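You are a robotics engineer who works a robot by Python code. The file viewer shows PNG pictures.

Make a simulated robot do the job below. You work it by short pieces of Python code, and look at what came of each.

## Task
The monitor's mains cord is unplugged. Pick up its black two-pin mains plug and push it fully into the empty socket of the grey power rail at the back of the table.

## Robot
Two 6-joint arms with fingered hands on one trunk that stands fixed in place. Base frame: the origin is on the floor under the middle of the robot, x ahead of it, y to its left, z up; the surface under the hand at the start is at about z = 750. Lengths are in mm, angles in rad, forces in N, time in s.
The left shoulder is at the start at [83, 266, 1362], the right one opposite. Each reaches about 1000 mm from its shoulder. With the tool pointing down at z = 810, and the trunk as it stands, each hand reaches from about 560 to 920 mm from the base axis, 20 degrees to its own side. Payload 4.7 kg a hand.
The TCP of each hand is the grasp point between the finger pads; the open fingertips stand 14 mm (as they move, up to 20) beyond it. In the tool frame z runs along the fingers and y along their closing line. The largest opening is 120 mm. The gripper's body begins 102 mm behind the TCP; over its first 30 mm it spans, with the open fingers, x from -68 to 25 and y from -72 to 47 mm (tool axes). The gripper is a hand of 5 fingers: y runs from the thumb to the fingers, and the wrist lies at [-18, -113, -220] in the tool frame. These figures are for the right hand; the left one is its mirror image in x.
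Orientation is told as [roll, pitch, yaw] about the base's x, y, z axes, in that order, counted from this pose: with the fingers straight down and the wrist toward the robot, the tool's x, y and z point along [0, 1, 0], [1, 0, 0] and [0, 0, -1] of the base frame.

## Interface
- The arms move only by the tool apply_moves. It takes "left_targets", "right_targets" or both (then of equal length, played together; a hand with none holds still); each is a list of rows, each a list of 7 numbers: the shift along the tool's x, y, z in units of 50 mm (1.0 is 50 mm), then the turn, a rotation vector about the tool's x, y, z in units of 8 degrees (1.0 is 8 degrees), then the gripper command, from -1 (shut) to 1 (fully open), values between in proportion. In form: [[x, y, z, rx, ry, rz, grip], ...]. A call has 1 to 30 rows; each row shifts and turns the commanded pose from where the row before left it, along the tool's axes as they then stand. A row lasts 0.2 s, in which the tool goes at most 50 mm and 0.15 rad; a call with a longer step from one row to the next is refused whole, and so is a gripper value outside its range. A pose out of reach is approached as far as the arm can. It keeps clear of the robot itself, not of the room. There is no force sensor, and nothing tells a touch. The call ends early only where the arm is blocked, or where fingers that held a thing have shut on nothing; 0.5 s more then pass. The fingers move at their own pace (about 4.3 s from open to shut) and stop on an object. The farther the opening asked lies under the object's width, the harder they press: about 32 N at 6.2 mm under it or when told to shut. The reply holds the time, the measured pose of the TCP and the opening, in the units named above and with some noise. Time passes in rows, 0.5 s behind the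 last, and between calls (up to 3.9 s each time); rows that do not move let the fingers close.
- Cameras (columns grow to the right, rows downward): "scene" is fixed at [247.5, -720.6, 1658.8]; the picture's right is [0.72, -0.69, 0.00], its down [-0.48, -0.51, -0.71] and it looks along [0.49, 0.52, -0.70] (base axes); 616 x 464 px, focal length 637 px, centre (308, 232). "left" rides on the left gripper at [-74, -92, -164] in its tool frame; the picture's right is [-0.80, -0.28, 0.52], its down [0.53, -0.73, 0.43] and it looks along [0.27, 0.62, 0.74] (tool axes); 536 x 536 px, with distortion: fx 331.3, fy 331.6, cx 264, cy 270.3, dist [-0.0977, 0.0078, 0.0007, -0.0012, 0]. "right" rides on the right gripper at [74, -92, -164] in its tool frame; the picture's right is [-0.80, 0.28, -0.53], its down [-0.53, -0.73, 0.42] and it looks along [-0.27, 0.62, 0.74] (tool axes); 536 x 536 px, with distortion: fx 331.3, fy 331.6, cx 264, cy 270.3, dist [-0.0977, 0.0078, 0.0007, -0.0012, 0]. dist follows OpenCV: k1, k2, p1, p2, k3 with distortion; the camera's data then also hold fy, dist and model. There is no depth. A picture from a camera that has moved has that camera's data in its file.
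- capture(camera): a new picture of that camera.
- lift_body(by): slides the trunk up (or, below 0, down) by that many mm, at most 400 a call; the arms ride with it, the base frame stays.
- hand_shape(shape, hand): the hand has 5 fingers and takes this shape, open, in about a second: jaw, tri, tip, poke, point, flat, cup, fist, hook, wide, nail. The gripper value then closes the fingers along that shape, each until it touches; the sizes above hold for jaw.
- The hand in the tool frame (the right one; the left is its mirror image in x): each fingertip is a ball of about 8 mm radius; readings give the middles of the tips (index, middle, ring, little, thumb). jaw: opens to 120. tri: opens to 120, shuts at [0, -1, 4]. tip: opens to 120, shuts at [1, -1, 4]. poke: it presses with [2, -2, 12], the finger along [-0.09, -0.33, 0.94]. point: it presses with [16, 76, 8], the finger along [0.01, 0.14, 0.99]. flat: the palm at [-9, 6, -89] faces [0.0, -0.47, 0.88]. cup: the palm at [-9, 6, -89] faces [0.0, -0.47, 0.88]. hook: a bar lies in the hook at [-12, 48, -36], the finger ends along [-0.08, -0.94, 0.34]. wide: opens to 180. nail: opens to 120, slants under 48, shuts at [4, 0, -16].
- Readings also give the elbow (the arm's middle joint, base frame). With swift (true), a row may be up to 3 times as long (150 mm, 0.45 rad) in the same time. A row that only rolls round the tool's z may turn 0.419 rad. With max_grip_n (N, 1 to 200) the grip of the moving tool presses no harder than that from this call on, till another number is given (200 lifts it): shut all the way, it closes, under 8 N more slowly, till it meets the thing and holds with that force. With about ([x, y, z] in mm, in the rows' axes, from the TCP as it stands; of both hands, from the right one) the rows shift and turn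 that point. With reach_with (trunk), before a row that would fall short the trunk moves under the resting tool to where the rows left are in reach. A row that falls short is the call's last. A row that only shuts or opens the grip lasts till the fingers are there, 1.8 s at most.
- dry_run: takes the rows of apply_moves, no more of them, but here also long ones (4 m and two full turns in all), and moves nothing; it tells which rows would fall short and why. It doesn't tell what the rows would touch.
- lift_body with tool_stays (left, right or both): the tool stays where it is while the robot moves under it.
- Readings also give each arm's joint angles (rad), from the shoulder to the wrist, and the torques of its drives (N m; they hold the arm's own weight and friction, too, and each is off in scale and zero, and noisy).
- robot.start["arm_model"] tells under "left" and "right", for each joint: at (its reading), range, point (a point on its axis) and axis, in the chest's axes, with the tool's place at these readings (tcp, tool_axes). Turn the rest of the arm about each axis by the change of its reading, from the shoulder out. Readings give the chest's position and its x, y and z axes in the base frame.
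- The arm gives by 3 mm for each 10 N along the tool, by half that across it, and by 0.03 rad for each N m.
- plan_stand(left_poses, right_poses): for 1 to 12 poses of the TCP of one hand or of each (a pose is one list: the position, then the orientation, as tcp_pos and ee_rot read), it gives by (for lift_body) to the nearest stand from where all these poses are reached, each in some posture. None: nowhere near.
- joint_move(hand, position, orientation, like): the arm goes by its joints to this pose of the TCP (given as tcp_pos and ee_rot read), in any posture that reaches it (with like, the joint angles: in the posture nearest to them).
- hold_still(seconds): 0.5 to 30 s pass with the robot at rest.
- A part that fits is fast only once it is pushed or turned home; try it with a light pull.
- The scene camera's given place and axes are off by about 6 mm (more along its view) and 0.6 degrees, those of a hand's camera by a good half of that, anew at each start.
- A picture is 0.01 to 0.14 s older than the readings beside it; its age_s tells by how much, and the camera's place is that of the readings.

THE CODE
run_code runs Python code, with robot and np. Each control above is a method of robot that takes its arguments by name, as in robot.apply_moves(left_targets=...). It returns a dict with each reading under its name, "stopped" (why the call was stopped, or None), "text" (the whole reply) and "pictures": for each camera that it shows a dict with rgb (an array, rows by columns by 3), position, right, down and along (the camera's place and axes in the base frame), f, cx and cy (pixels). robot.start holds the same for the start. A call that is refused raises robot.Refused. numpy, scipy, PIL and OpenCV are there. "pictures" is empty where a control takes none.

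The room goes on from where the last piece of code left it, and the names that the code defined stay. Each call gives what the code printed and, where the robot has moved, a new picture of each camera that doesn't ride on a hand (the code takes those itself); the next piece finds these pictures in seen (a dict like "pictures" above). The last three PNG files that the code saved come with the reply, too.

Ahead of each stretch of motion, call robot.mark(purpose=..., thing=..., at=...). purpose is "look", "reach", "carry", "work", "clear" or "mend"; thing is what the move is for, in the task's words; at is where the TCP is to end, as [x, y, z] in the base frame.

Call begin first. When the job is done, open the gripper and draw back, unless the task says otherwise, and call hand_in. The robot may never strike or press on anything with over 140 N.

Request:
begin()

```text
The code runs in /workdir/runs/start0.
time: 0.0
left_tcp_pos: [729.0, 265.5, 1025.4]
left_ee_rot: [0.002, 0.001, 0.001]
left_grip_width: 119.1
left_shape: jaw
left_fingertips: [[-7.3, 67.9, 4.6], [13.0, 67.5, 4.6], [32.9, 69.3, -0.2], [51.2, 67.0, -22.3], [0.0, -68.9, 2.8]]
left_joint angles: [0.63, 0.262, 0.0, 1.738, 0.201, -1.695, 0.209]
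left_joint torques: [28.44, 9.18, 1.71, 9.91, 0.04, 1.35, 0.46]
left_elbow: [361.7, 348.8, 1045.7]
right_tcp_pos: [429.5, -564.9, 1024.9]
right_ee_rot: [0.003, 0.001, 0.002]
right_grip_width: 119.6
right_shape: jaw
right_fingertips: [[6.3, 66.9, 3.7], [-13.3, 66.7, 5.5], [-33.5, 69.0, 0.1], [-51.0, 66.8, -21.9], [0.6, -68.7, 3.0]]
right_joint angles: [-0.539, 1.71, 0.0, 2.164, 0.81, -0.548, 0.946]
right_joint torques: [6.35, 17.51, -1.25, -1.15, -0.43, 0.75, -0.02]
right_elbow: [52.8, -690.2, 1413.6]
trunk travel left (down, up): [-835.0, 105.0]
chest position: [5.2, -3.0, 1356.9]
chest axes: [[1.0, 0.0004, -0.0033], [-0.0004, 1.0, 0.0016], [0.0033, -0.0016, 1.0]]
at 0 s; pictures: scene
```

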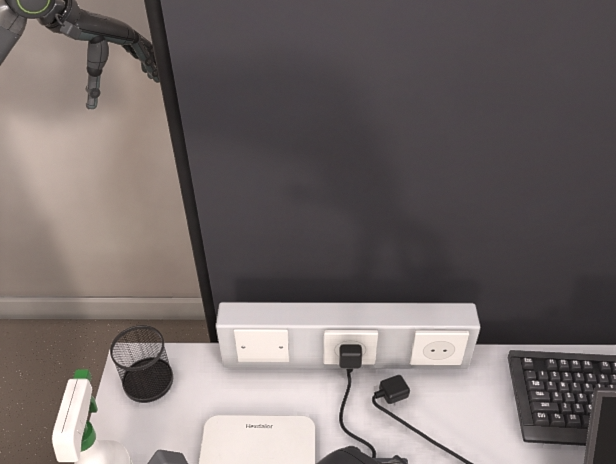

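```python
from PIL import Image
import cv2, json
print({k:v for k,v in robot.start.items() if k not in('pictures','text')})
def save(p,name,scale=1,crop=None):
    im=Image.fromarray(np.asarray(p['rgb']).astype('uint8'))
    if crop: im=im.crop(crop)
    if scale!=1: im=im.resize((int(im.width*scale),int(im.height*scale)),Image.LANCZOS)
    im.save(name)
P={}
for c in ['scene','left','right']:
    r=robot.capture(camera=c)
    P[c]=r['pictures'][c]
    print(c,{k:v for k,v in P[c].items() if k!='rgb'})
save(P['scene'],'s.png',4,(290,280,530,464))
save(P['left'],'l.png',1.5)
save(P['right'],'r.png',1.5)
```

```text
{'stopped': None, 'time': 0.0, 'left_tcp_pos': [729.0, 265.5, 1025.4], 'left_ee_rot': [0.002, 0.001, 0.001], 'left_grip_width': 119.1, 'left_shape': 'jaw', 'left_fingertips': [[-7.3, 67.9, 4.6], [13.0, 67.5, 4.6], [32.9, 69.3, -0.2], [51.2, 67.0, -22.3], [0.0, -68.9, 2.8]], 'left_joint angles': [0.63, 0.262, 0.0, 1.738, 0.201, -1.695, 0.209], 'left_joint torques': [28.44, 9.18, 1.71, 9.91, 0.04, 1.35, 0.46], 'left_elbow': [361.7, 348.8, 1045.7], 'right_tcp_pos': [429.5, -564.9, 1024.9], 'right_ee_rot': [0.003, 0.001, 0.002], 'right_grip_width': 119.6, 'right_shape': 'jaw', 'right_fingertips': [[6.3, 66.9, 3.7], [-13.3, 66.7, 5.5], [-33.5, 69.0, 0.1], [-51.0, 66.8, -21.9], [0.6, -68.7, 3.0]], 'right_joint angles': [-0.539, 1.71, 0.0, 2.164, 0.81, -0.548, 0.946], 'right_joint torques': [6.35, 17.51, -1.25, -1.15, -0.43, 0.75, -0.02], 'right_elbow': [52.8, -690.2, 1413.6], 'trunk travel left (down, up)': [-835.0, 105.0], 'chest position': [5.2, -3.0, 1356.9], 'chest axes': [[1.0, 0.0004, -0.0033], [-0.0004, 1.0, 0.0016], [0.0033, -0.0016, 1.0]], 'arm_model': {'left': {'at': [0.62989, 0.26128, 0.0, 1.738, 0.20124, -1.69559, 0.20857], 'range': [[-1.15192, 2.96706],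 [-0.40143, 2.56563], [0.0, 0.0], [0.03491, 2.51327], [-2.86234, 2.86234], [-2.00713, 2.00713], [-3.00197, 3.00197]], 'point': [[65.6, 193.4, 0.2], [78.7, 267.7, 4.3], [154.4, 293.4, -95.8], [357.2, 347.7, -311.0], [453.1, 331.8, -261.2], [607.6, 286.6, -108.7], [640.9, 286.5, -152.4]], 'axis': [[0.001, -0.9558, -0.294], [0.8063, -0.1732, 0.5656], [0.0, 0.0, 0.0], [-0.022, -0.9643, -0.2639], [-0.6967, 0.2041, -0.6877], [-0.1648, -0.9786, -0.1234], [-0.6061, 0.0018, 0.7954]], 'slides': [False, False, False, False, False, False, False], 'tcp': [722.2, 268.2, -328.3], 'tool_axes': [[0.0001, 1.0, -0.0022], [1.0, -0.0001, 0.0054], [0.0054, -0.0022, -1.0]]}, 'right': {'at': [-0.53896, 1.71112, 0.0, 2.16386, 0.81053, -0.54821, 0.94544], 'range': [[-1.15192, 2.96706], [-0.40143, 2.56563], [0.0, 0.0], [0.03491, 2.51327], [-2.86234, 2.86234], [-2.00713, 2.00713], [-3.00197, 3.00197]], 'point': [[65.6, -189.1, 0.8], [54.1, -263.7, 4.0], [43.6, -389.7, 24.8], [46.9, -688.5, 57.7], [139.4, -673.5, 1.6], [307.7, -579.7, -108.2], [341.0, -579.7, -152.0]], 'axis': [[-0.001, -0.9549, 0.297], [-0.8598, 0.1525, 0.4873], [0.0, 0.0, 0.0], [0.5039, 0.0999, 0.8579], [0.7589, 0.4231, -0.495], [0.6461, -0.5837, 0.4917], [0.6055, -0.0001, -0.7958]], 'slides': [False, False, False, False, False, False, False], 'tcp': [422.1, -562.0, -328.0], 'tool_axes': [[-0.0015, 1.0, -0.0013], [1.0, 0.0015, 0.0047], [0.0047, -0.0013, -1.0]]}}}
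scene {'position': array([ 247.5, -720.6, 1658.8]), 'right': array([ 0.7247, -0.689 ,  0.    ]), 'down': array([-0.4828, -0.5078, -0.7135]), 'along': array([ 0.4916,  0.5171, -0.7007]), 'f': 637.4, 'cx': 308.0, 'cy': 232.0, 'age_s': 0.071}
left {'position': array([ 635.9,  190.5, 1190.5]), 'right': array([-0.2787, -0.8023, -0.5278]), 'down': array([-0.7325,  0.533 , -0.4235]), 'along': array([ 0.6212,  0.2685, -0.7363]), 'f': 331.3, 'cx': 264.0, 'cy': 270.3, 'fy': 331.6, 'dist': array([-0.0977,  0.0078,  0.0007, -0.0012,  0.    ]), 'model': 'radial', 'age_s': 0.076}
right {'position': array([ 337.2, -491.2, 1188.7]), 'right': array([ 0.2815, -0.8044,  0.5231]), 'down': array([-0.7321, -0.5325, -0.4249]), 'along': array([ 0.6203, -0.2633, -0.7388]), 'f': 331.3, 'cx': 264.0, 'cy': 270.3, 'fy': 331.6, 'dist': array([-0.0977,  0.0078,  0.0007, -0.0012,  0.    ]), 'model': 'radial', 'age_s': 0.097}
at 0 s; pictures: s.png, l.png, r.png
```

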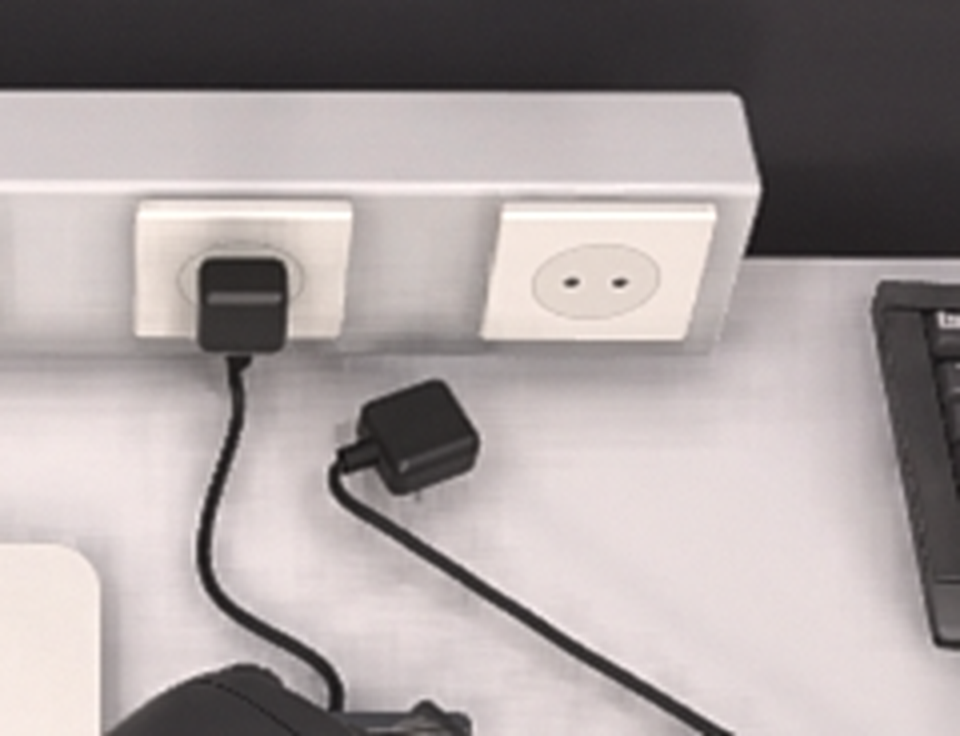

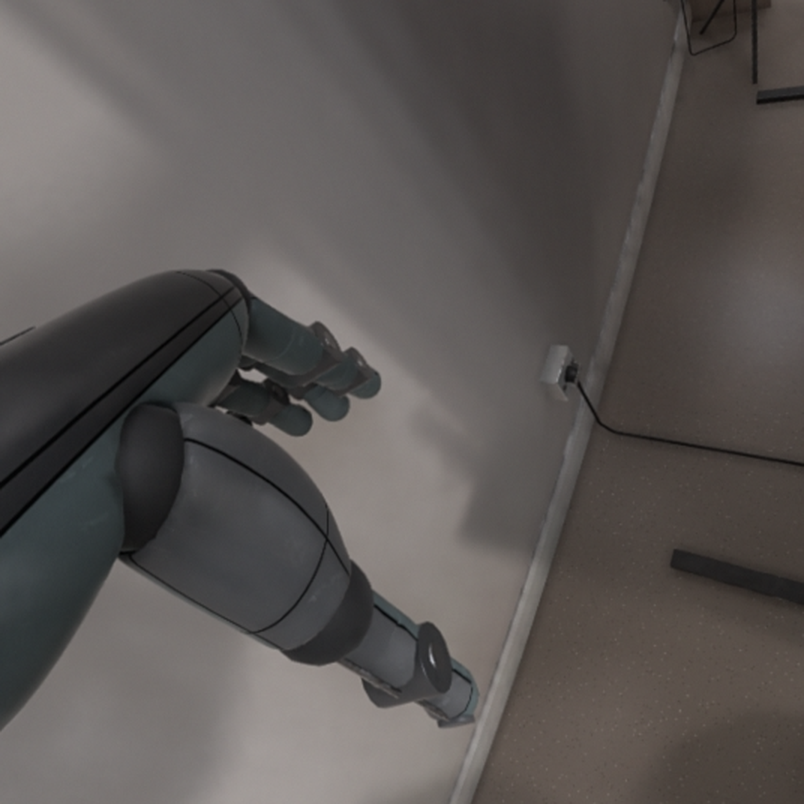

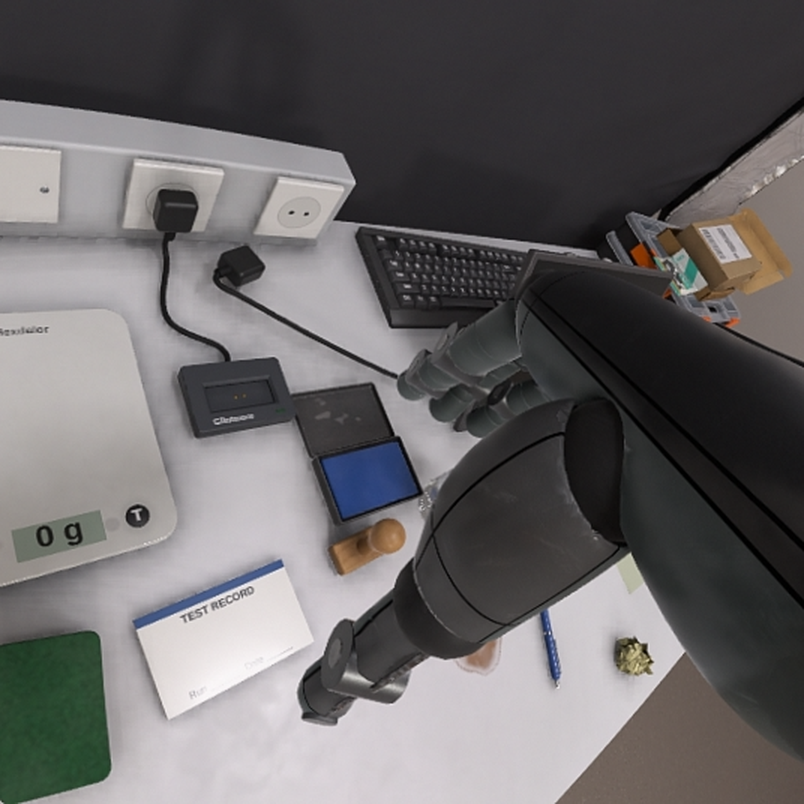

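```python
def ray(p,u,v):
    if 'dist' in p and p.get('dist') is not None:
        K=np.array([[p['f'],0,p['cx']],[0,p.get('fy',p['f']),p['cy']],[0,0,1.]])
        xy=cv2.undistortPointsIter(np.array([[[u,v]]],float),K,np.array(p['dist'],float),None,None,(cv2.TERM_CRITERIA_COUNT|cv2.TERM_CRITERIA_EPS,100,1e-9))[0,0]
    else:
        xy=np.array([(u-p['cx'])/p['f'],(v-p['cy'])/p['f']])
    d=np.array(p['right'])*xy[0]+np.array(p['down'])*xy[1]+np.array(p['along'])
    return np.array(p['position'],float),d/np.linalg.norm(d)
def proj(p,X):
    X=np.atleast_2d(np.array(X,float))-np.array(p['position'])
    R=np.array([p['right'],p['down'],p['along']],float)
    c=X@R.T
    x=c[:,0]/c[:,2];y=c[:,1]/c[:,2]
    if 'dist' in p and p.get('dist') is not None:
        k1,k2,p1,p2,k3=p['dist'];r2=x*x+y*y
        s=1+k1*r2+k2*r2**2+k3*r2**3
        x,y=x*s+2*p1*x*y+p2*(r2+2*x*x),y*s+p1*(r2+2*y*y)+2*p2*x*y
    return np.stack([p['f']*x+p['cx'],p.get('fy',p['f'])*y+p['cy']],1)
def onz(p,u,v,z):
    o,d=ray(p,u,v);return o+d*(z-o[2])/d[2]
def tri(obs):
    A=np.zeros((3,3));b=np.zeros(3);rs=[]
    for p,u,v in obs:
        o,d=ray(p,u,v);M=np.eye(3)-np.outer(d,d);A+=M;b+=M@o;rs.append((o,M))
    X=np.linalg.solve(A,b)
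    return X,[round(float(np.linalg.norm(M@(X-o))),1) for o,M in rs]
def zoom(p,name,crop,scale,gamma=1.0,grid=10,pts=None):
    a=np.asarray(p['rgb']).astype(float)/255
    a=(a**gamma*255).clip(0,255).astype('uint8')
    im=Image.fromarray(a).crop(crop); im=im.resize((im.width*scale,im.height*scale),Image.BICUBIC)
    a=np.array(im)
    x0,y0,x1,y1=crop
    if grid:
        for x in range(int(np.ceil(x0/grid))*grid,x1,grid):
            X=int((x-x0+.5)*scale); cv2.line(a,(X,0),(X,8),(255,0,0),1); cv2.putText(a,str(x),(X-12,20),0,0.4,(255,0,0),1)
        for y in range(int(np.ceil(y0/grid))*grid,y1,grid):
            Y=int((y-y0+.5)*scale); cv2.line(a,(0,Y),(8,Y),(255,0,0),1); cv2.putText(a,str(y),(10,Y+4),0,0.4,(255,0,0),1)
    if pts is not None:
        for q in pts:
            cv2.circle(a,(int((q[0]-x0+.5)*scale),int((q[1]-y0+.5)*scale)),2,(0,255,0),-1)
    Image.fromarray(a).save(name)
def avg(cam,n=6):
    ps=[robot.capture(camera=cam)['pictures'][cam] for i in range(n)]
    p=dict(ps[0]);p['rgb']=np.mean([np.asarray(q['rgb']).astype(float) for q in ps],0)
    for k in('position','right','down','along'): p[k]=np.mean([q[k] for q in ps],0)
    return p
S0=avg('scene');R0=avg('right')
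zoom(S0,'a.png',(360,360,430,420),14,0.55)
zoom(R0,'b.png',(125,150,195,210),14,0.55)
zoom(R0,'c.png',(60,80,260,200),5,0.8,20)
```

```text
at 0 s; pictures: a.png, b.png, c.png
```

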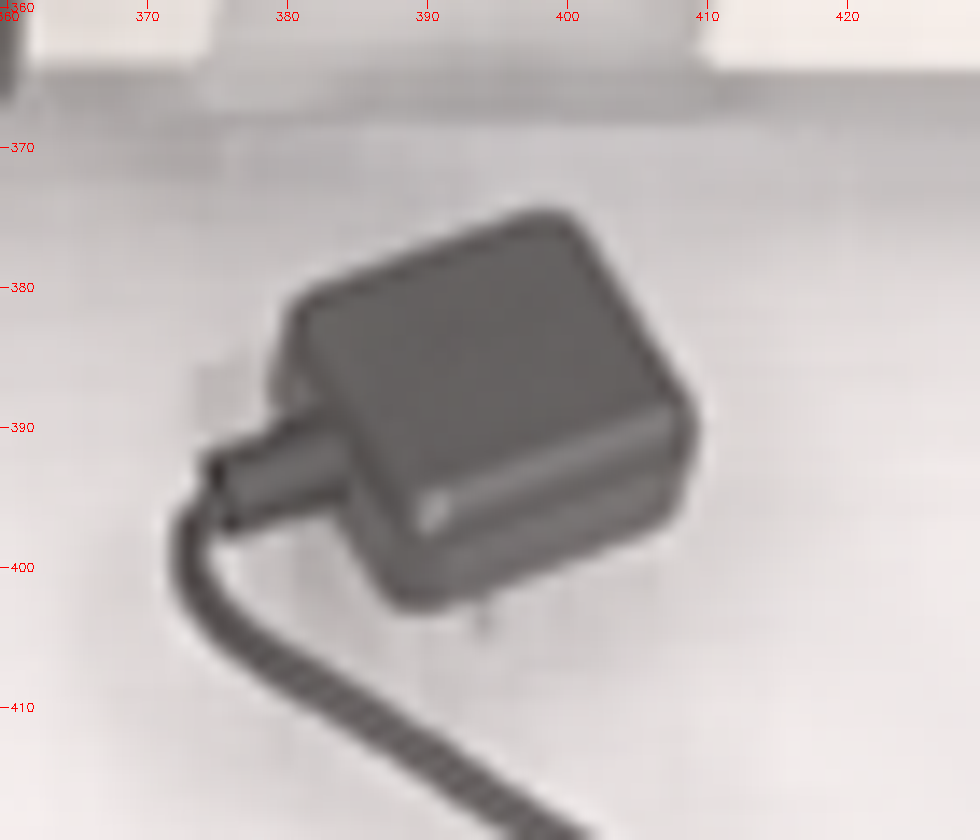

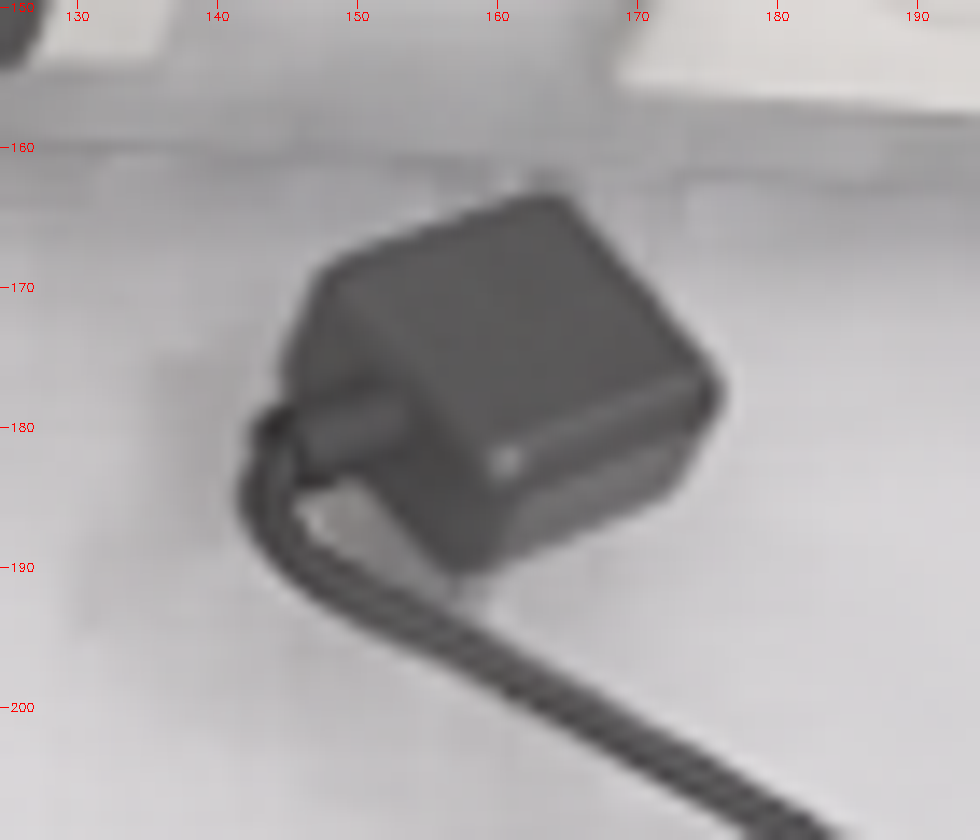

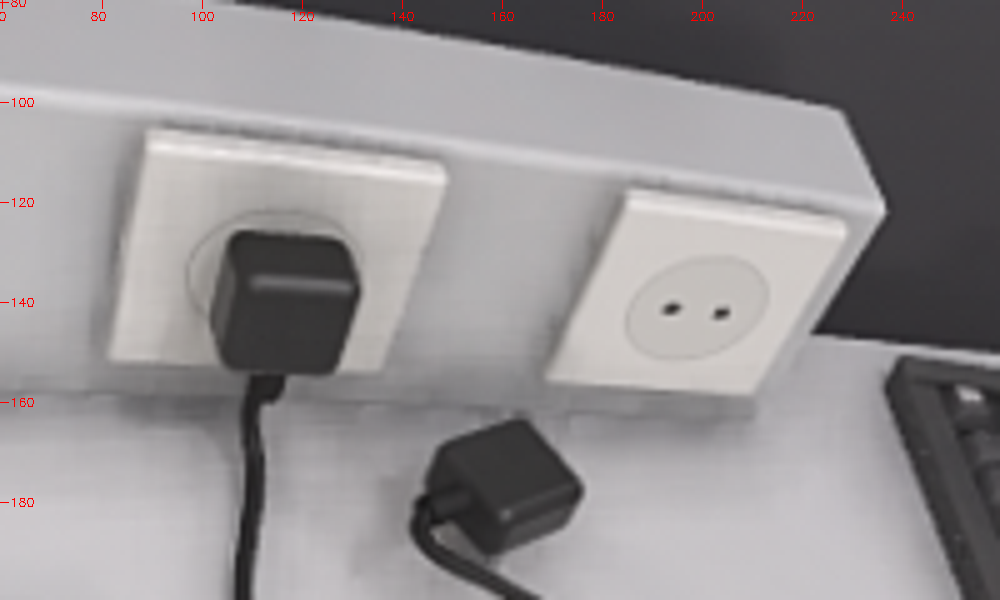

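```python
zoom(S0,'a.png',(400,295,490,375),11,1.6)
zoom(R0,'b.png',(160,90,245,170),11,1.3)
zoom(S0,'c.png',(310,315,390,390),12,0.7)
for nm,a,b in [('hole L',(432.4,350.1),(193.9,141.2)),('holeR',(444.4,350.1),(203.9,142.2)),
 ('top near corner',(390.3,395.8),(160.5,182.2)),('top far',(399,374.5),(163.8,163.3)),('top left',(380.5,381),(147.5,168.5)),('top right',(409,388.5),(176,177)),('boot end',(375,395),(144.5,181)),('bottom near',(389,403),(157.5,190.5))]:
    print(nm,tri([(S0,*a),(R0,*b)]))
```

```text
hole L (array([ 797.55222345, -427.0816026 ,  817.74210979]), [2.1, 2.1])
holeR (array([ 811.4258457 , -440.31994639,  817.53044785]), [1.9, 1.9])
top near corner (array([ 701.89217313, -425.47375017,  790.91170439]), [3.0, 3.0])
top far (array([ 740.11437291, -410.15334192,  791.37139066]), [2.7, 2.7])
top left (array([ 709.93157807, -397.68278049,  791.76428876]), [3.0, 3.0])
top right (array([ 733.57855913, -437.20785917,  788.2634038 ]), [1.9, 1.9])
boot end (array([ 687.04266027, -406.8648183 ,  788.99760565]), [3.7, 3.7])
bottom near (array([ 699.94584766, -426.84575852,  773.277377  ]), [2.7, 2.7])
at 0 s; pictures: a.png, b.png, c.png
```

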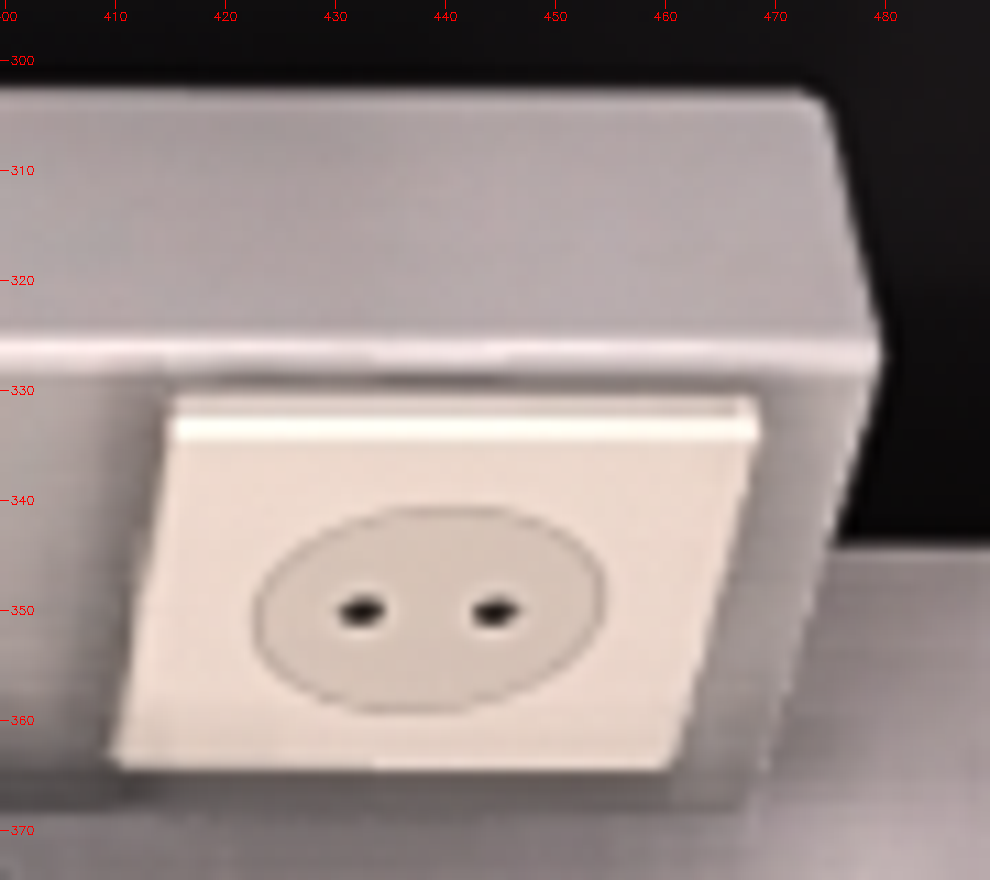

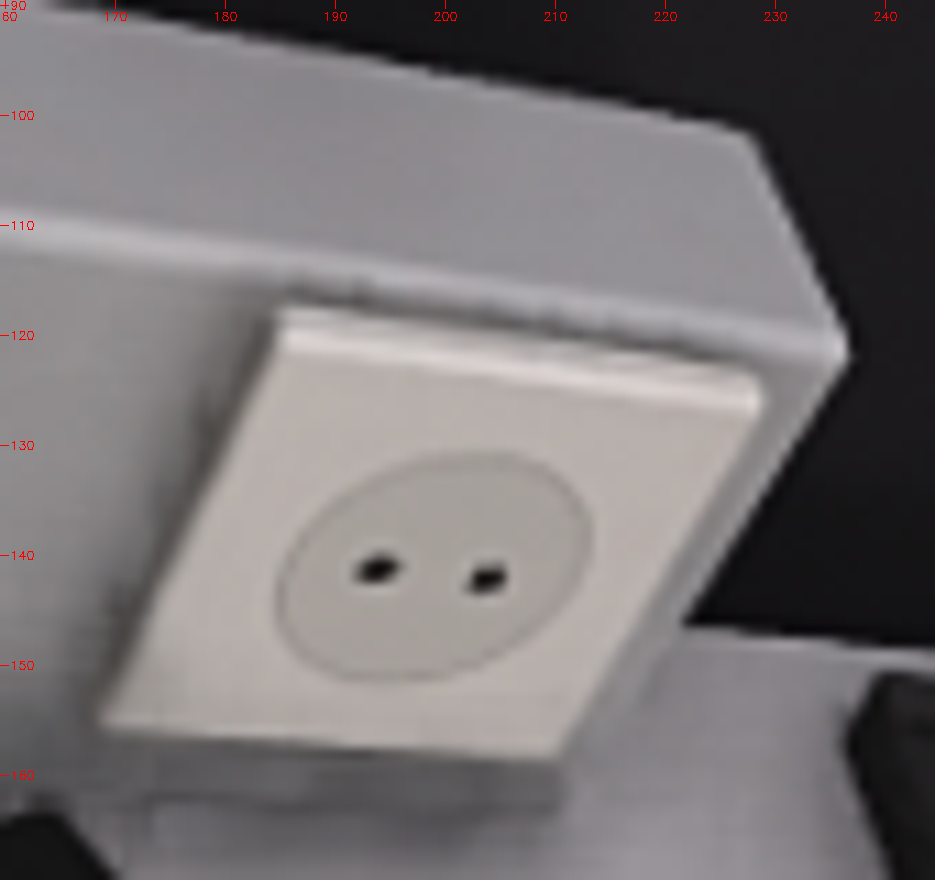

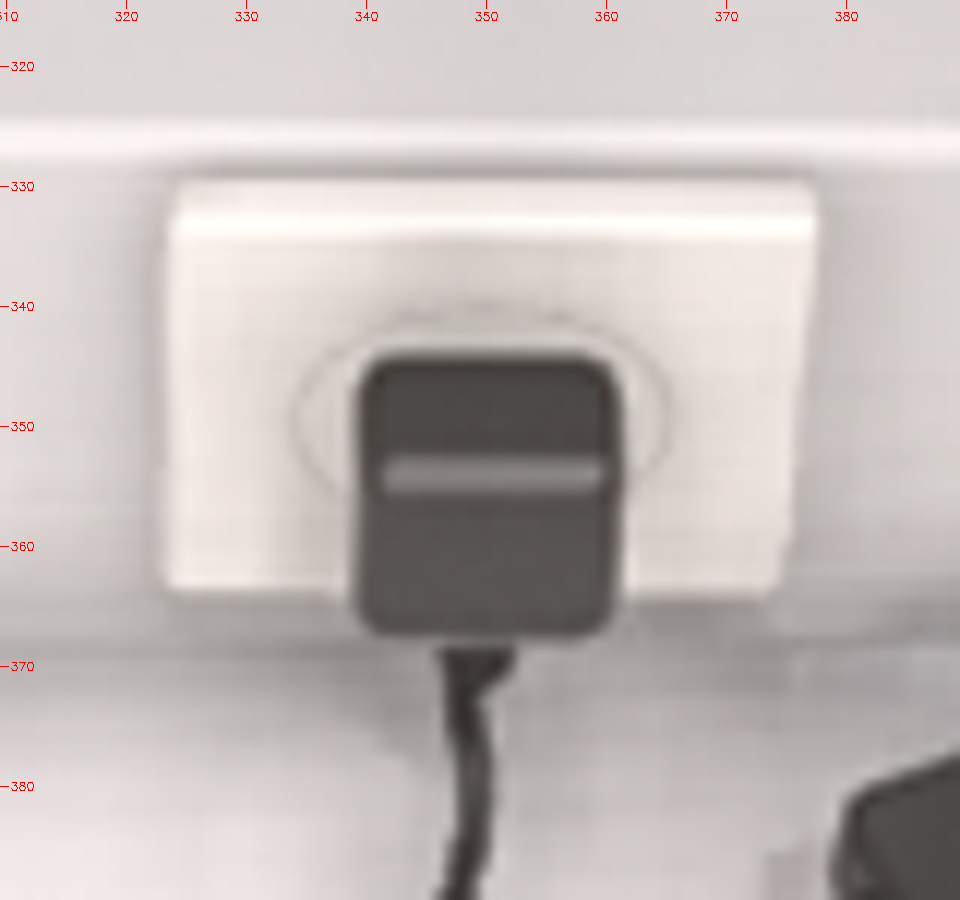

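```python
zoom(S0,'a.png',(470,320,616,464),7,0.6,20)
zoom(R0,'b.png',(220,120,500,300),4,0.6,20)
for nm,a,b in [('plate BL',(409.6,364.2),(168.5,155.7)),('plate BR',(460.5,364.4),(210,158.7)),('plate TL',(415,333.5),(184.8,120.5)),('plate TR',(468.5,333.5),(228.8,126.3)),
 ('rail top front R',(479.5,326.5),(236.8,121.5)),('rail top back R',(474,302.8),(227.5,101.5)),('monitor TL',(595,391),(353,167)),('kbd FL',(523,441),(260,218)),('kbd BL',(509,351),(238,152))]:
    X,e=tri([(S0,*a),(R0,*b)]);print(nm,X.round(1),e)
print(onz(S0,394,404.5,750),onz(S0,394,404.5,755))
print('table back edge',onz(S0,480,344,750),onz(R0,225,146.5,750))
print('rail bottom',onz(S0,467,368.5,750),onz(R0,210,163,750))
```

```text
plate BL [ 774.6 -404.8  778.8] [2.6, 2.6]
plate BR [ 836.9 -461.7  774.7] [2.0, 2.0]
plate TL [ 775.7 -403.5  858.1] [1.7, 1.7]
plate TR [ 837.5 -459.8  855.6] [1.6, 1.6]
rail top front R [ 857.3 -465.4  860.2] [1.3, 1.3]
rail top back R [ 888.8 -431.8  861.5] [1.2, 1.2]
monitor TL [ 810.7 -653.9  952.2] [2.8, 2.8]
kbd FL [ 814.1 -603.3  745.2] [2.3, 2.3]
kbd BL [ 930.  -497.3  757. ] [1.7, 1.7]
[ 713.91924259 -429.07498836  750.        ] [ 711.3531156  -430.67888917  755.        ]
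table back edge [ 910.14345281 -454.42127034  750.        ] [ 929.65790926 -467.40145043  750.        ]
rail bottom [ 853.35272331 -468.79458251  750.        ] [ 857.91954527 -463.01078431  750.        ]
at 0 s; pictures: a.png, b.png
```

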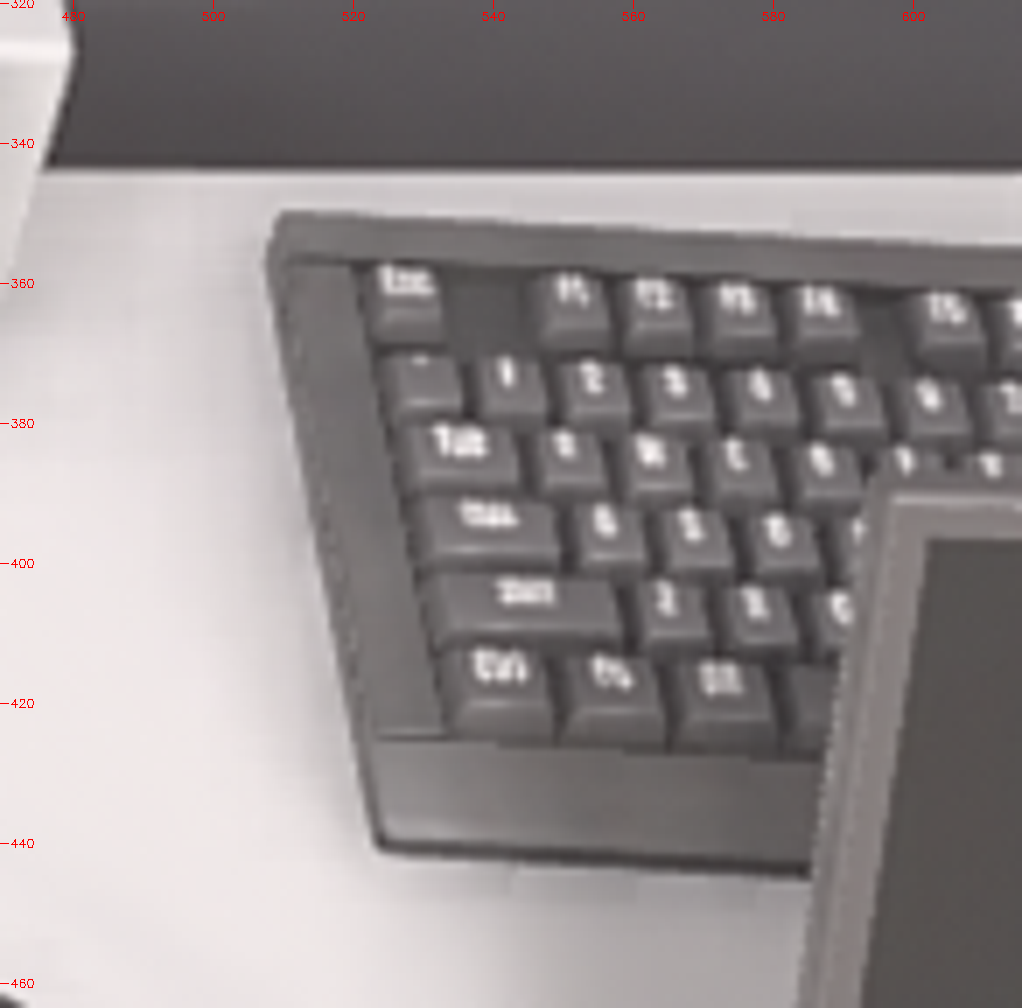

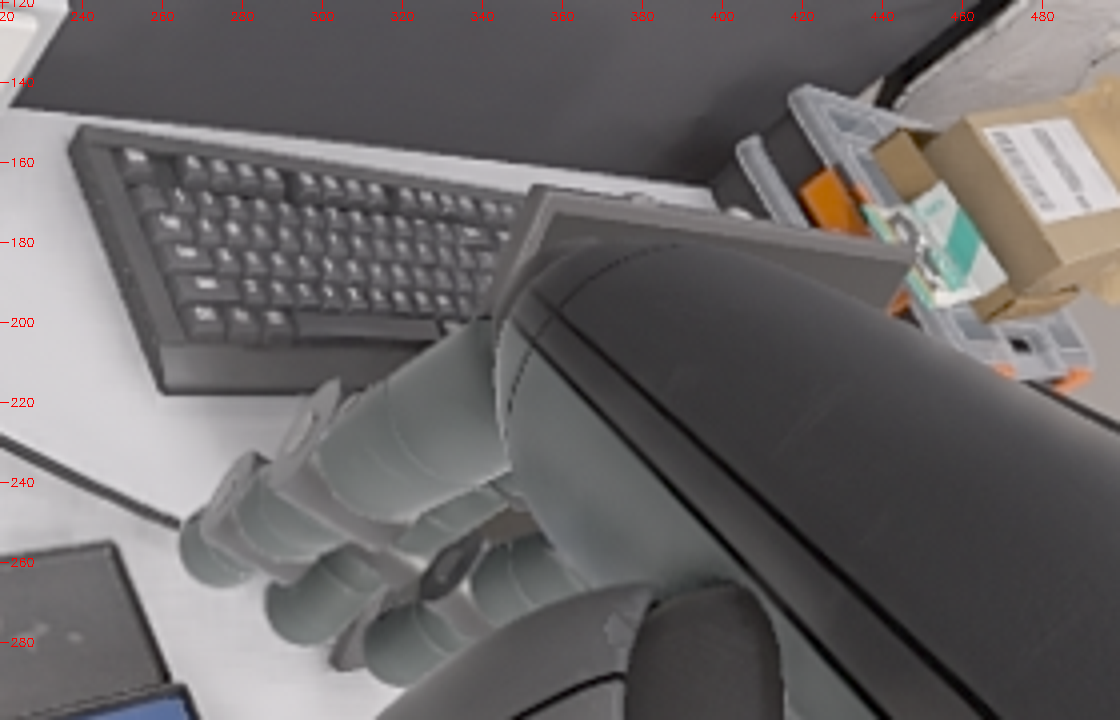

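```python
from scipy.spatial.transform import Rotation as Rot, Slerp
from scipy.optimize import least_squares
B0=np.array([[0,1,0],[1,0,0],[0,0,-1.]]).T
def R_of(rpy): return Rot.from_euler('xyz',rpy).as_matrix()@B0
def rpy_of(R): return Rot.from_matrix(R@B0.T).as_euler('xyz')
AM=robot.start['arm_model']['right']
CH=np.array(robot.start['chest position']);CA=np.array(robot.start['chest axes']).T
def fk(q,ch=None):
    ch=CH if ch is None else ch
    R=np.eye(3);t=np.zeros(3);pts=[]
    for i in range(7):
        p=np.array(AM['point'][i]);a=np.array(AM['axis'][i])
        pts.append(ch+CA@(R@p+t))
        if np.linalg.norm(a)<.5: continue
        Ri=Rot.from_rotvec(a/np.linalg.norm(a)*(q[i]-AM['at'][i])).as_matrix()
        t=t+R@(p-Ri@p);R=R@Ri
    return ch+CA@(R@np.array(AM['tcp'])+t),CA@R@np.array(AM['tool_axes']).T,np.array(pts)
idx=[0,1,3,4,5,6];rng=np.array(AM['range'])
def ik(p,R,q0,ch=None):
    def full(x):
        q=np.zeros(7);q[idx]=x;return q
    def f(x):
        P_,R_,_=fk(full(x),ch);return np.r_[P_-p,200*Rot.from_matrix(R_@R.T).as_rotvec()]
    x0=np.clip(np.array(q0)[idx],rng[idx,0]+1e-4,rng[idx,1]-1e-4)
    s=least_squares(f,x0,bounds=(rng[idx,0],rng[idx,1]))
    return full(s.x),np.linalg.norm(s.fun)
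q0=np.array(robot.start['right_joint angles'])
print(fk(q0)[0])
np.set_printoptions(precision=2,suppress=True,linewidth=160)
# silhouette points of dark things
from scipy.ndimage import map_coordinates
def gray(p): return np.asarray(p['rgb']).astype(float).mean(2)
def radial_edges(p,c,angs,r0,r1):
    g=gray(p);out=[]
    for a in np.radians(angs):
        rs=np.arange(r0,r1,.1);v=map_coordinates(g,[c[1]+rs*np.sin(a),c[0]+rs*np.cos(a)],order=1)
        i=np.argmax(v>110)
        if i==0: continue
        lo=v[max(i-25,0)];hi=v[min(i+25,len(v)-1)];th=(lo+hi)/2
        j=max(i-25,0)+np.argmax(v[max(i-25,0):]>th)
        out.append((c[0]+rs[j]*np.cos(a),c[1]+rs[j]*np.sin(a)))
    return np.array(out)
eS=radial_edges(S0,(394,389),np.arange(-170,130,8),5,25)
eR=radial_edges(R0,(160,177),np.arange(-165,85,8),5,25)
zoom(S0,'a.png',(360,360,430,420),12,0.55,pts=eS);zoom(R0,'b.png',(125,150,195,210),12,0.55,pts=eR)
def sdbox(X,h,r):
    q=np.abs(X)-(np.array(h)-r)
    return np.linalg.norm(np.maximum(q,0),axis=-1)+np.minimum(q.max(-1),0)-r
def ray_sd(p,pts,C,R,h,r):
    out=[]
    for u,v in pts:
        o,d=ray(p,u,v);t0=(C-o)@d;ts=t0+np.linspace(-35,35,281)
        out.append(sdbox((o+ts[:,None]*d-C)@R,h,r).min())
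    return np.array(out)
def f(x):
    R=Rot.from_euler('xyz',x[3:6]).as_matrix()
    return np.r_[ray_sd(R0,eR,x[:3],R,x[6:9],x[9]),ray_sd(S0,eS,x[:3]+x[10:13],R,x[6:9],x[9]),x[10:13]*0.02]
s=least_squares(f,[721,-417,780,0,0,-.36,18,17,11,3,0,0,0],diff_step=None,x_scale=[1,1,1,.03,.03,.03,1,1,1,1,1,1,1])
print(s.x,np.degrees(s.x[3:6]),s.fun.std())
for uv in [(376,403),(400,419),(430,437),(473,463)]: print('cord S',onz(S0,*uv,753))
for uv in [(146,189),(180,207),(220,229),(265,251)]: print('cord R',onz(R0,*uv,753))
```

```text
[ 426.37573977 -564.11229601 1026.41516552]
[ 552.28 -448.49  960.9     0.12    0.05   -0.27   11.07   10.25    6.76    2.22  -22.21  -92.51  171.85] [  6.87   2.91 -15.56] 0.7559340122042054
cord S [ 693.63 -408.52  753.  ]
cord S [ 699.95 -453.17  753.  ]
cord S [ 710.08 -504.51  753.  ]
cord S [ 723.62 -574.51  753.  ]
cord R [ 708.73 -405.71  753.  ]
cord R [ 717.09 -466.29  753.  ]
cord R [ 726.13 -542.9   753.  ]
cord R [ 743.12 -634.74  753.  ]
at 0 s; pictures: a.png, b.png
```

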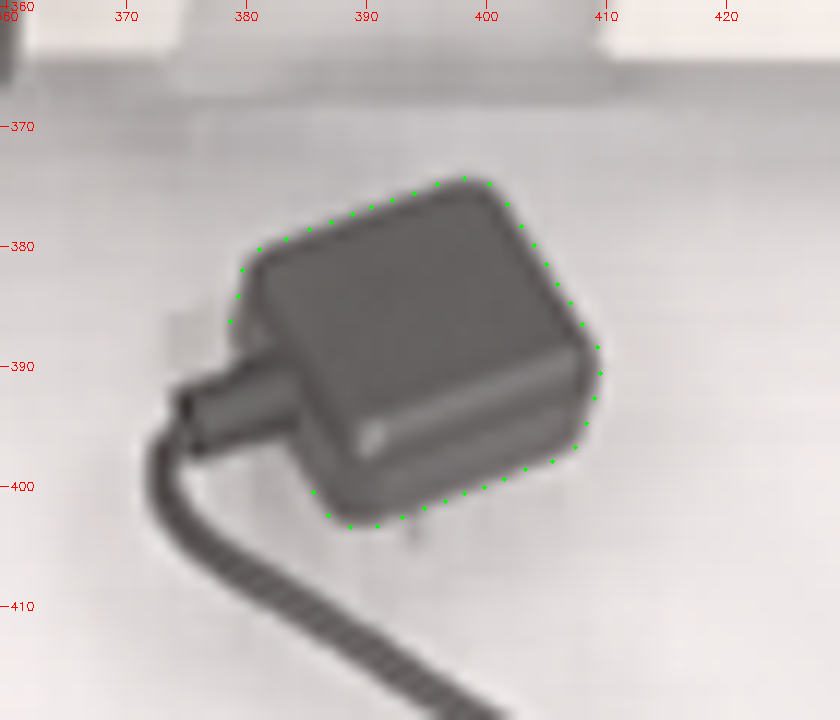

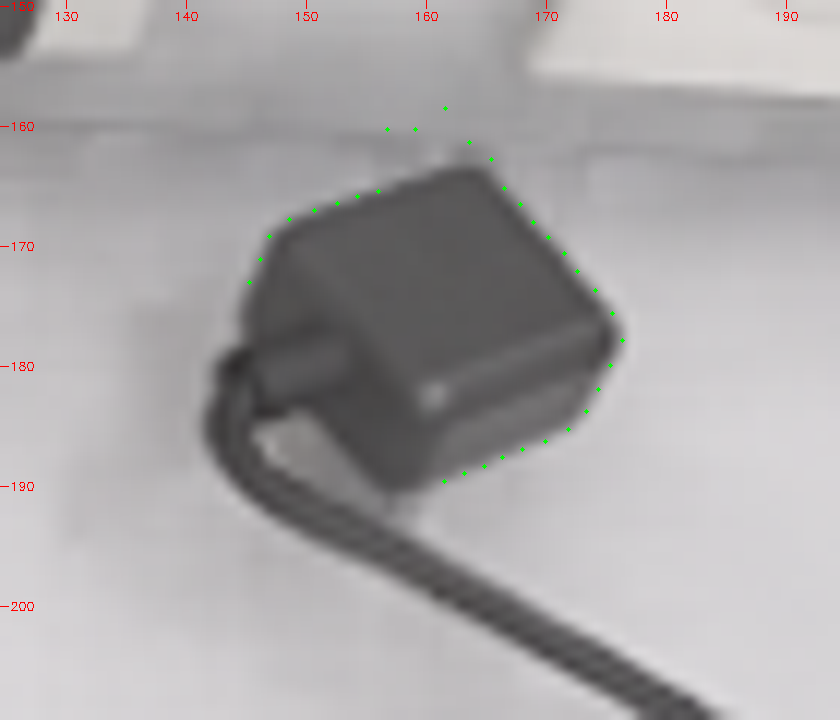

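```python
def radial_edges(p,c,angs,r0,r1,th0=75):
    g=gray(p);out=[]
    for a in np.radians(angs):
        rs=np.arange(r0,r1,.1);v=map_coordinates(g,[c[1]+rs*np.sin(a),c[0]+rs*np.cos(a)],order=1)
        i=np.argmax(v>th0)
        if i==0: continue
        lo=v[max(i-18,0)];hi=v[min(i+22,len(v)-1)];th=(lo+hi)/2
        j=max(i-18,0)+np.argmax(v[max(i-18,0):]>th)
        out.append((c[0]+rs[j]*np.cos(a),c[1]+rs[j]*np.sin(a)))
    return np.array(out)
eS=radial_edges(S0,(394,389),np.arange(-170,130,8),9,25,100)
eR=radial_edges(R0,(160,177),np.arange(-165,95,8),8,25,70)
def f(x):
    R=Rot.from_euler('xyz',x[3:6]).as_matrix()
    return np.r_[ray_sd(R0,eR,x[:3],R,x[6:9],x[9]),ray_sd(S0,eS,x[:3]+x[10:13],R,x[6:9],x[9]),x[10:13]*0.1]
s=least_squares(f,[721,-417,780,0,0,-.36,18,17,11,3,0,0,0],x_scale=[1,1,1,.03,.03,.03,1,1,1,1,1,1,1])
print(s.x,np.degrees(s.x[3:6]),s.fun.std()); PL=s.x.copy()
eS2=radial_edges(S0,(350,356),np.r_[np.arange(-240,70,8)],8,25,100)
eR2=radial_edges(R0,(116,140),np.r_[np.arange(-230,75,8)],11,25,80)
def f(x):
    R=Rot.from_euler('xyz',x[3:6]).as_matrix()
    return np.r_[ray_sd(R0,eR2,x[:3],R,x[6:9],x[9]),ray_sd(S0,eS2,x[:3]+x[10:13],R,x[6:9],x[9]),x[10:13]*0.1,x[3:5]*100]
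s=least_squares(f,[696,-344,818,0,0,-.76,17,11,18,3,0,0,0],x_scale=[1,1,1,.03,.03,.03,1,1,1,1,1,1,1])
print(s.x,np.degrees(s.x[3:6]),s.fun.std()); NB=s.x.copy()
zoom(S0,'a.png',(320,330,480,464),6,0.55,20,pts=np.r_[eS,eS2]);zoom(R0,'b.png',(90,110,280,270),5,0.55,20,pts=np.r_[eR,eR2])
zoom(S0,'c.png',(40,0,180,120),7,0.5,20)
```

```text
[ 720.81 -416.04  783.06   -0.01    0.05   -0.36   19.46   17.5    11.67    5.68   -1.73   -4.7    -2.33] [ -0.34   2.96 -20.39] 0.1350447979348701
[ 698.8  -342.23  817.71    0.     -0.     -0.76   16.74   11.18   18.38    3.1    -5.54   -5.39    1.35] [  0.08  -0.1  -43.8 ] 0.7042290466568977
at 0 s; pictures: a.png, b.png, c.png
```

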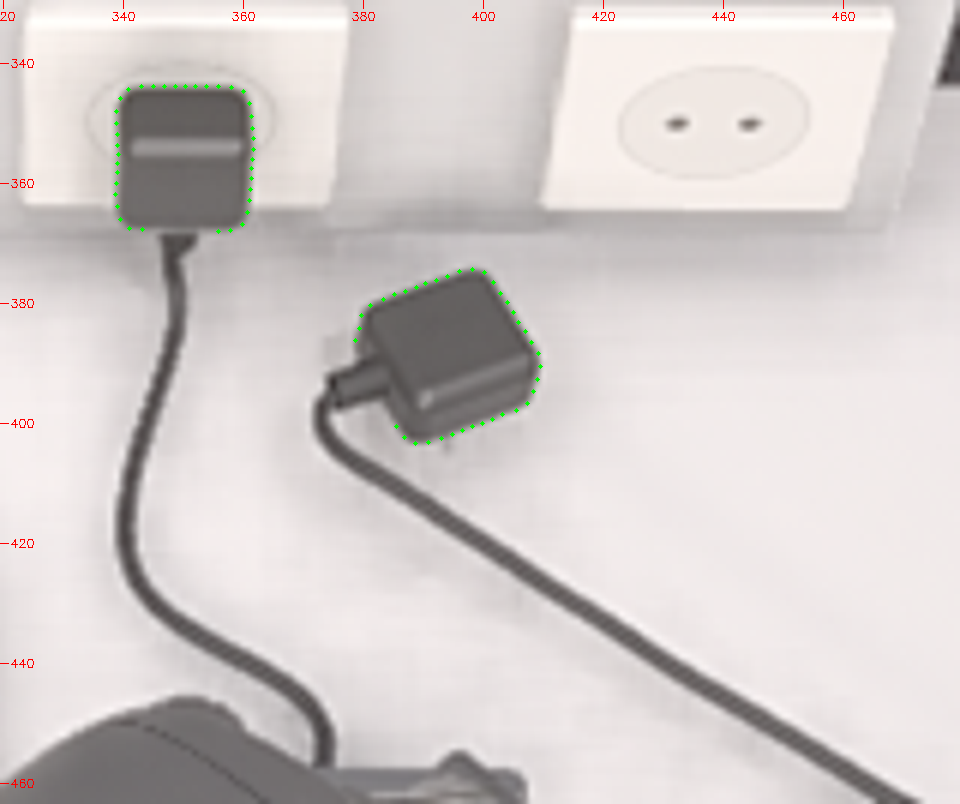

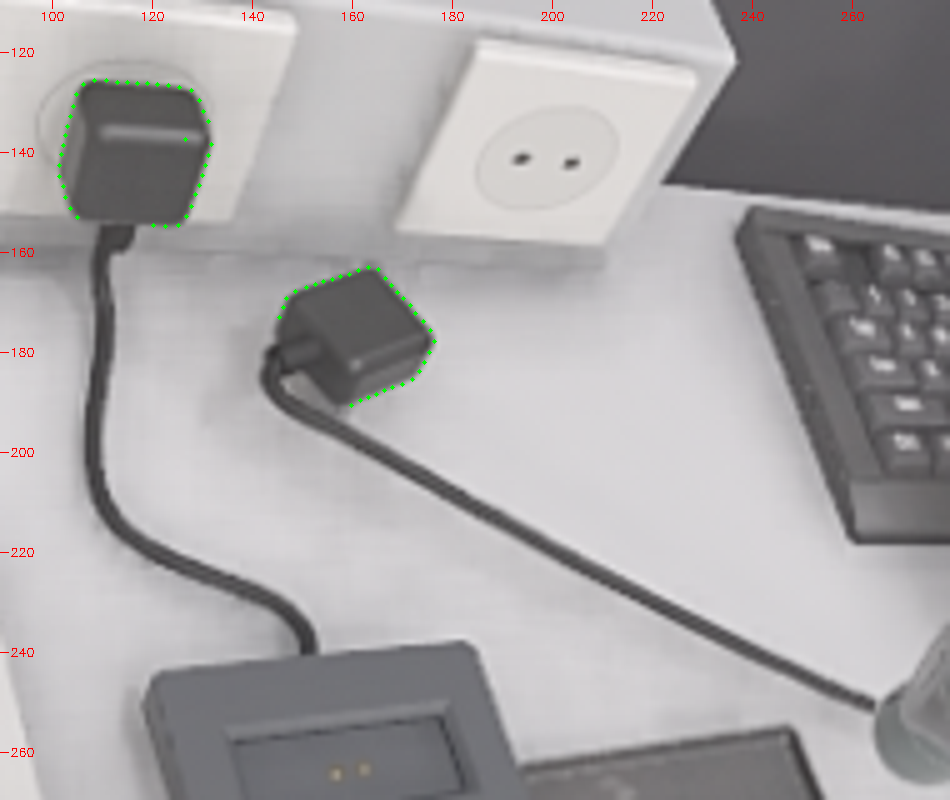

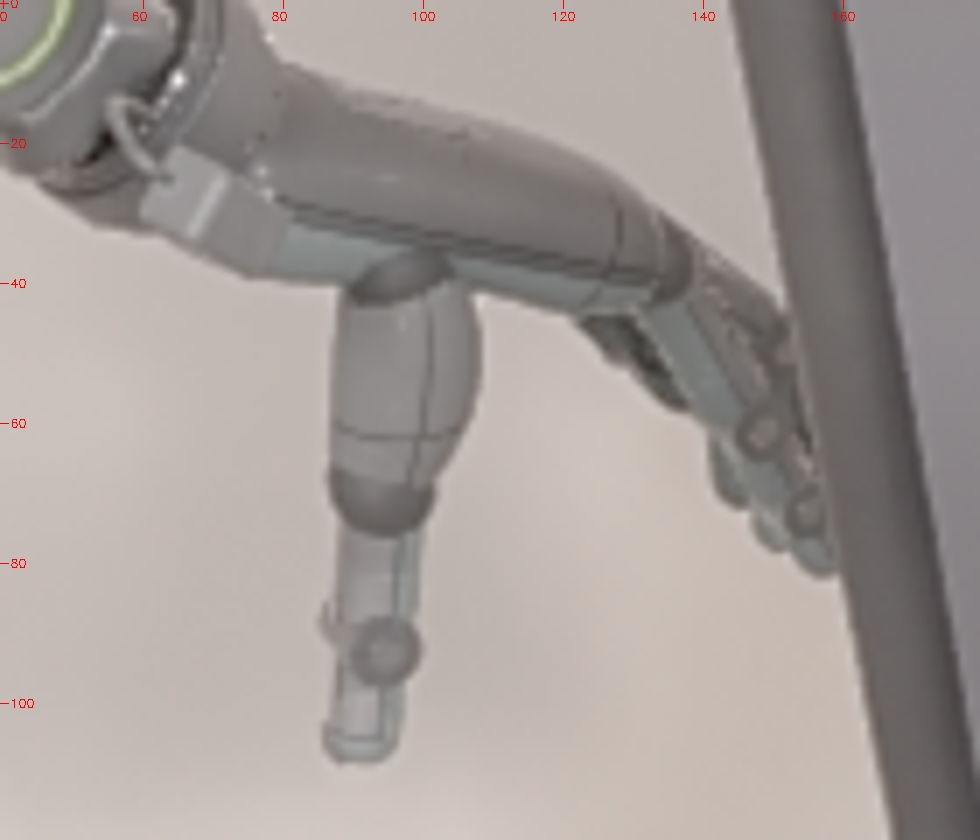

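```python
Rl=R_of(robot.start['left_ee_rot']);pl=np.array(robot.start['left_tcp_pos'])
print(proj(S0,[pl+Rl@np.array(t) for t in robot.start['left_fingertips']]))
def onplane_tool(p,u,v,T,R,x):
    o,d=ray(p,u,v);o=R.T@(o-T);d=R.T@d;return o+d*(x-o[0])/d[0]
for nm,uv,x in [('tip',(155.5,77.5),-7),('DIP',(154.3,72),-16),('PIP',(148.5,60.7),-19),('MCP',(132,37),-14),('thumb IP',(94.5,92),-10),('thumb tip',(90.5,104),0),('th MCP',(93.5,69),0)]:
    print(nm,onplane_tool(S0,*uv,pl,Rl,x))
Rr=R_of(robot.start['right_ee_rot']);pr=np.array(robot.start['right_tcp_pos'])
print(proj(R0,[pr+Rr@np.array(t) for t in robot.start['right_fingertips']]))
for nm,uv,x in [('tip',(273.5,256),7),('DIP',(285,246),8),('PIP',(308,236),10),('MCP',(362,206),14)]:
    print(nm,onplane_tool(R0,*uv,pr,Rr,x))
# cord in 3D
def dark_col(p,u,v0,v1):
    g=gray(p)[v0:v1,u];w=np.clip(np.median(g)-g-40,0,None);return v0+(w*np.arange(len(w))).sum()/w.sum()
cS=np.array([(u,dark_col(S0,u,int(406+(u-379)*.62)-5,min(464,int(406+(u-379)*.62)+7))) for u in range(378,468,1)])
for u in range(160,240,10):
    v=dark_col(R0,u,int(196+(u-160)*.55)-4,int(196+(u-160)*.55)+7)
    S1=dict(S0);S1['position']=S0['position']-PL[10:13]
    best=min((tri([(R0,u,v),(S1,*c)]) for c in cS),key=lambda t:t[1][0]);print(best)
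```

```text
[[164.04  72.02]
 [157.86  68.11]
 [152.43  61.74]
 [144.16  48.37]
 [ 98.71  96.63]]
tip [-7.   47.89  8.45]
DIP [-16.    42.65  -9.31]
PIP [-19.   33.6 -37.6]
MCP [-14.    13.2  -89.94]
thumb IP [-10.   -78.48 -15.57]
thumb tip [  0.   -87.55  10.15]
th MCP [  0.   -65.13 -51.93]
[[279.53 257.15]
 [298.88 272.73]
 [324.47 281.68]
 [362.07 284.46]
 [219.69 459.21]]
tip [ 7.   74.37 14.27]
DIP [ 8.   72.5  -3.22]
PIP [ 10.    55.96 -37.54]
MCP [ 14.    34.76 -89.15]
(array([ 680.99, -435.98,  787.47]), [0.2, 0.2])
(array([ 682.96, -452.38,  787.6 ]), [0.2, 0.2])
(array([ 686.54, -469.28,  785.41]), [0.1, 0.1])
(array([ 691.84, -486.64,  781.48]), [0.2, 0.2])
(array([ 696.16, -504.61,  778.39]), [0.2, 0.2])
(array([ 699.85, -522.5 ,  777.35]), [0.0, 0.0])
(array([ 705.09, -541.06,  774.61]), [0.2, 0.2])
(array([ 709.19, -559.81,  773.74]), [0.2, 0.2])
at 0 s; pictures: none, as the robot has not moved
```

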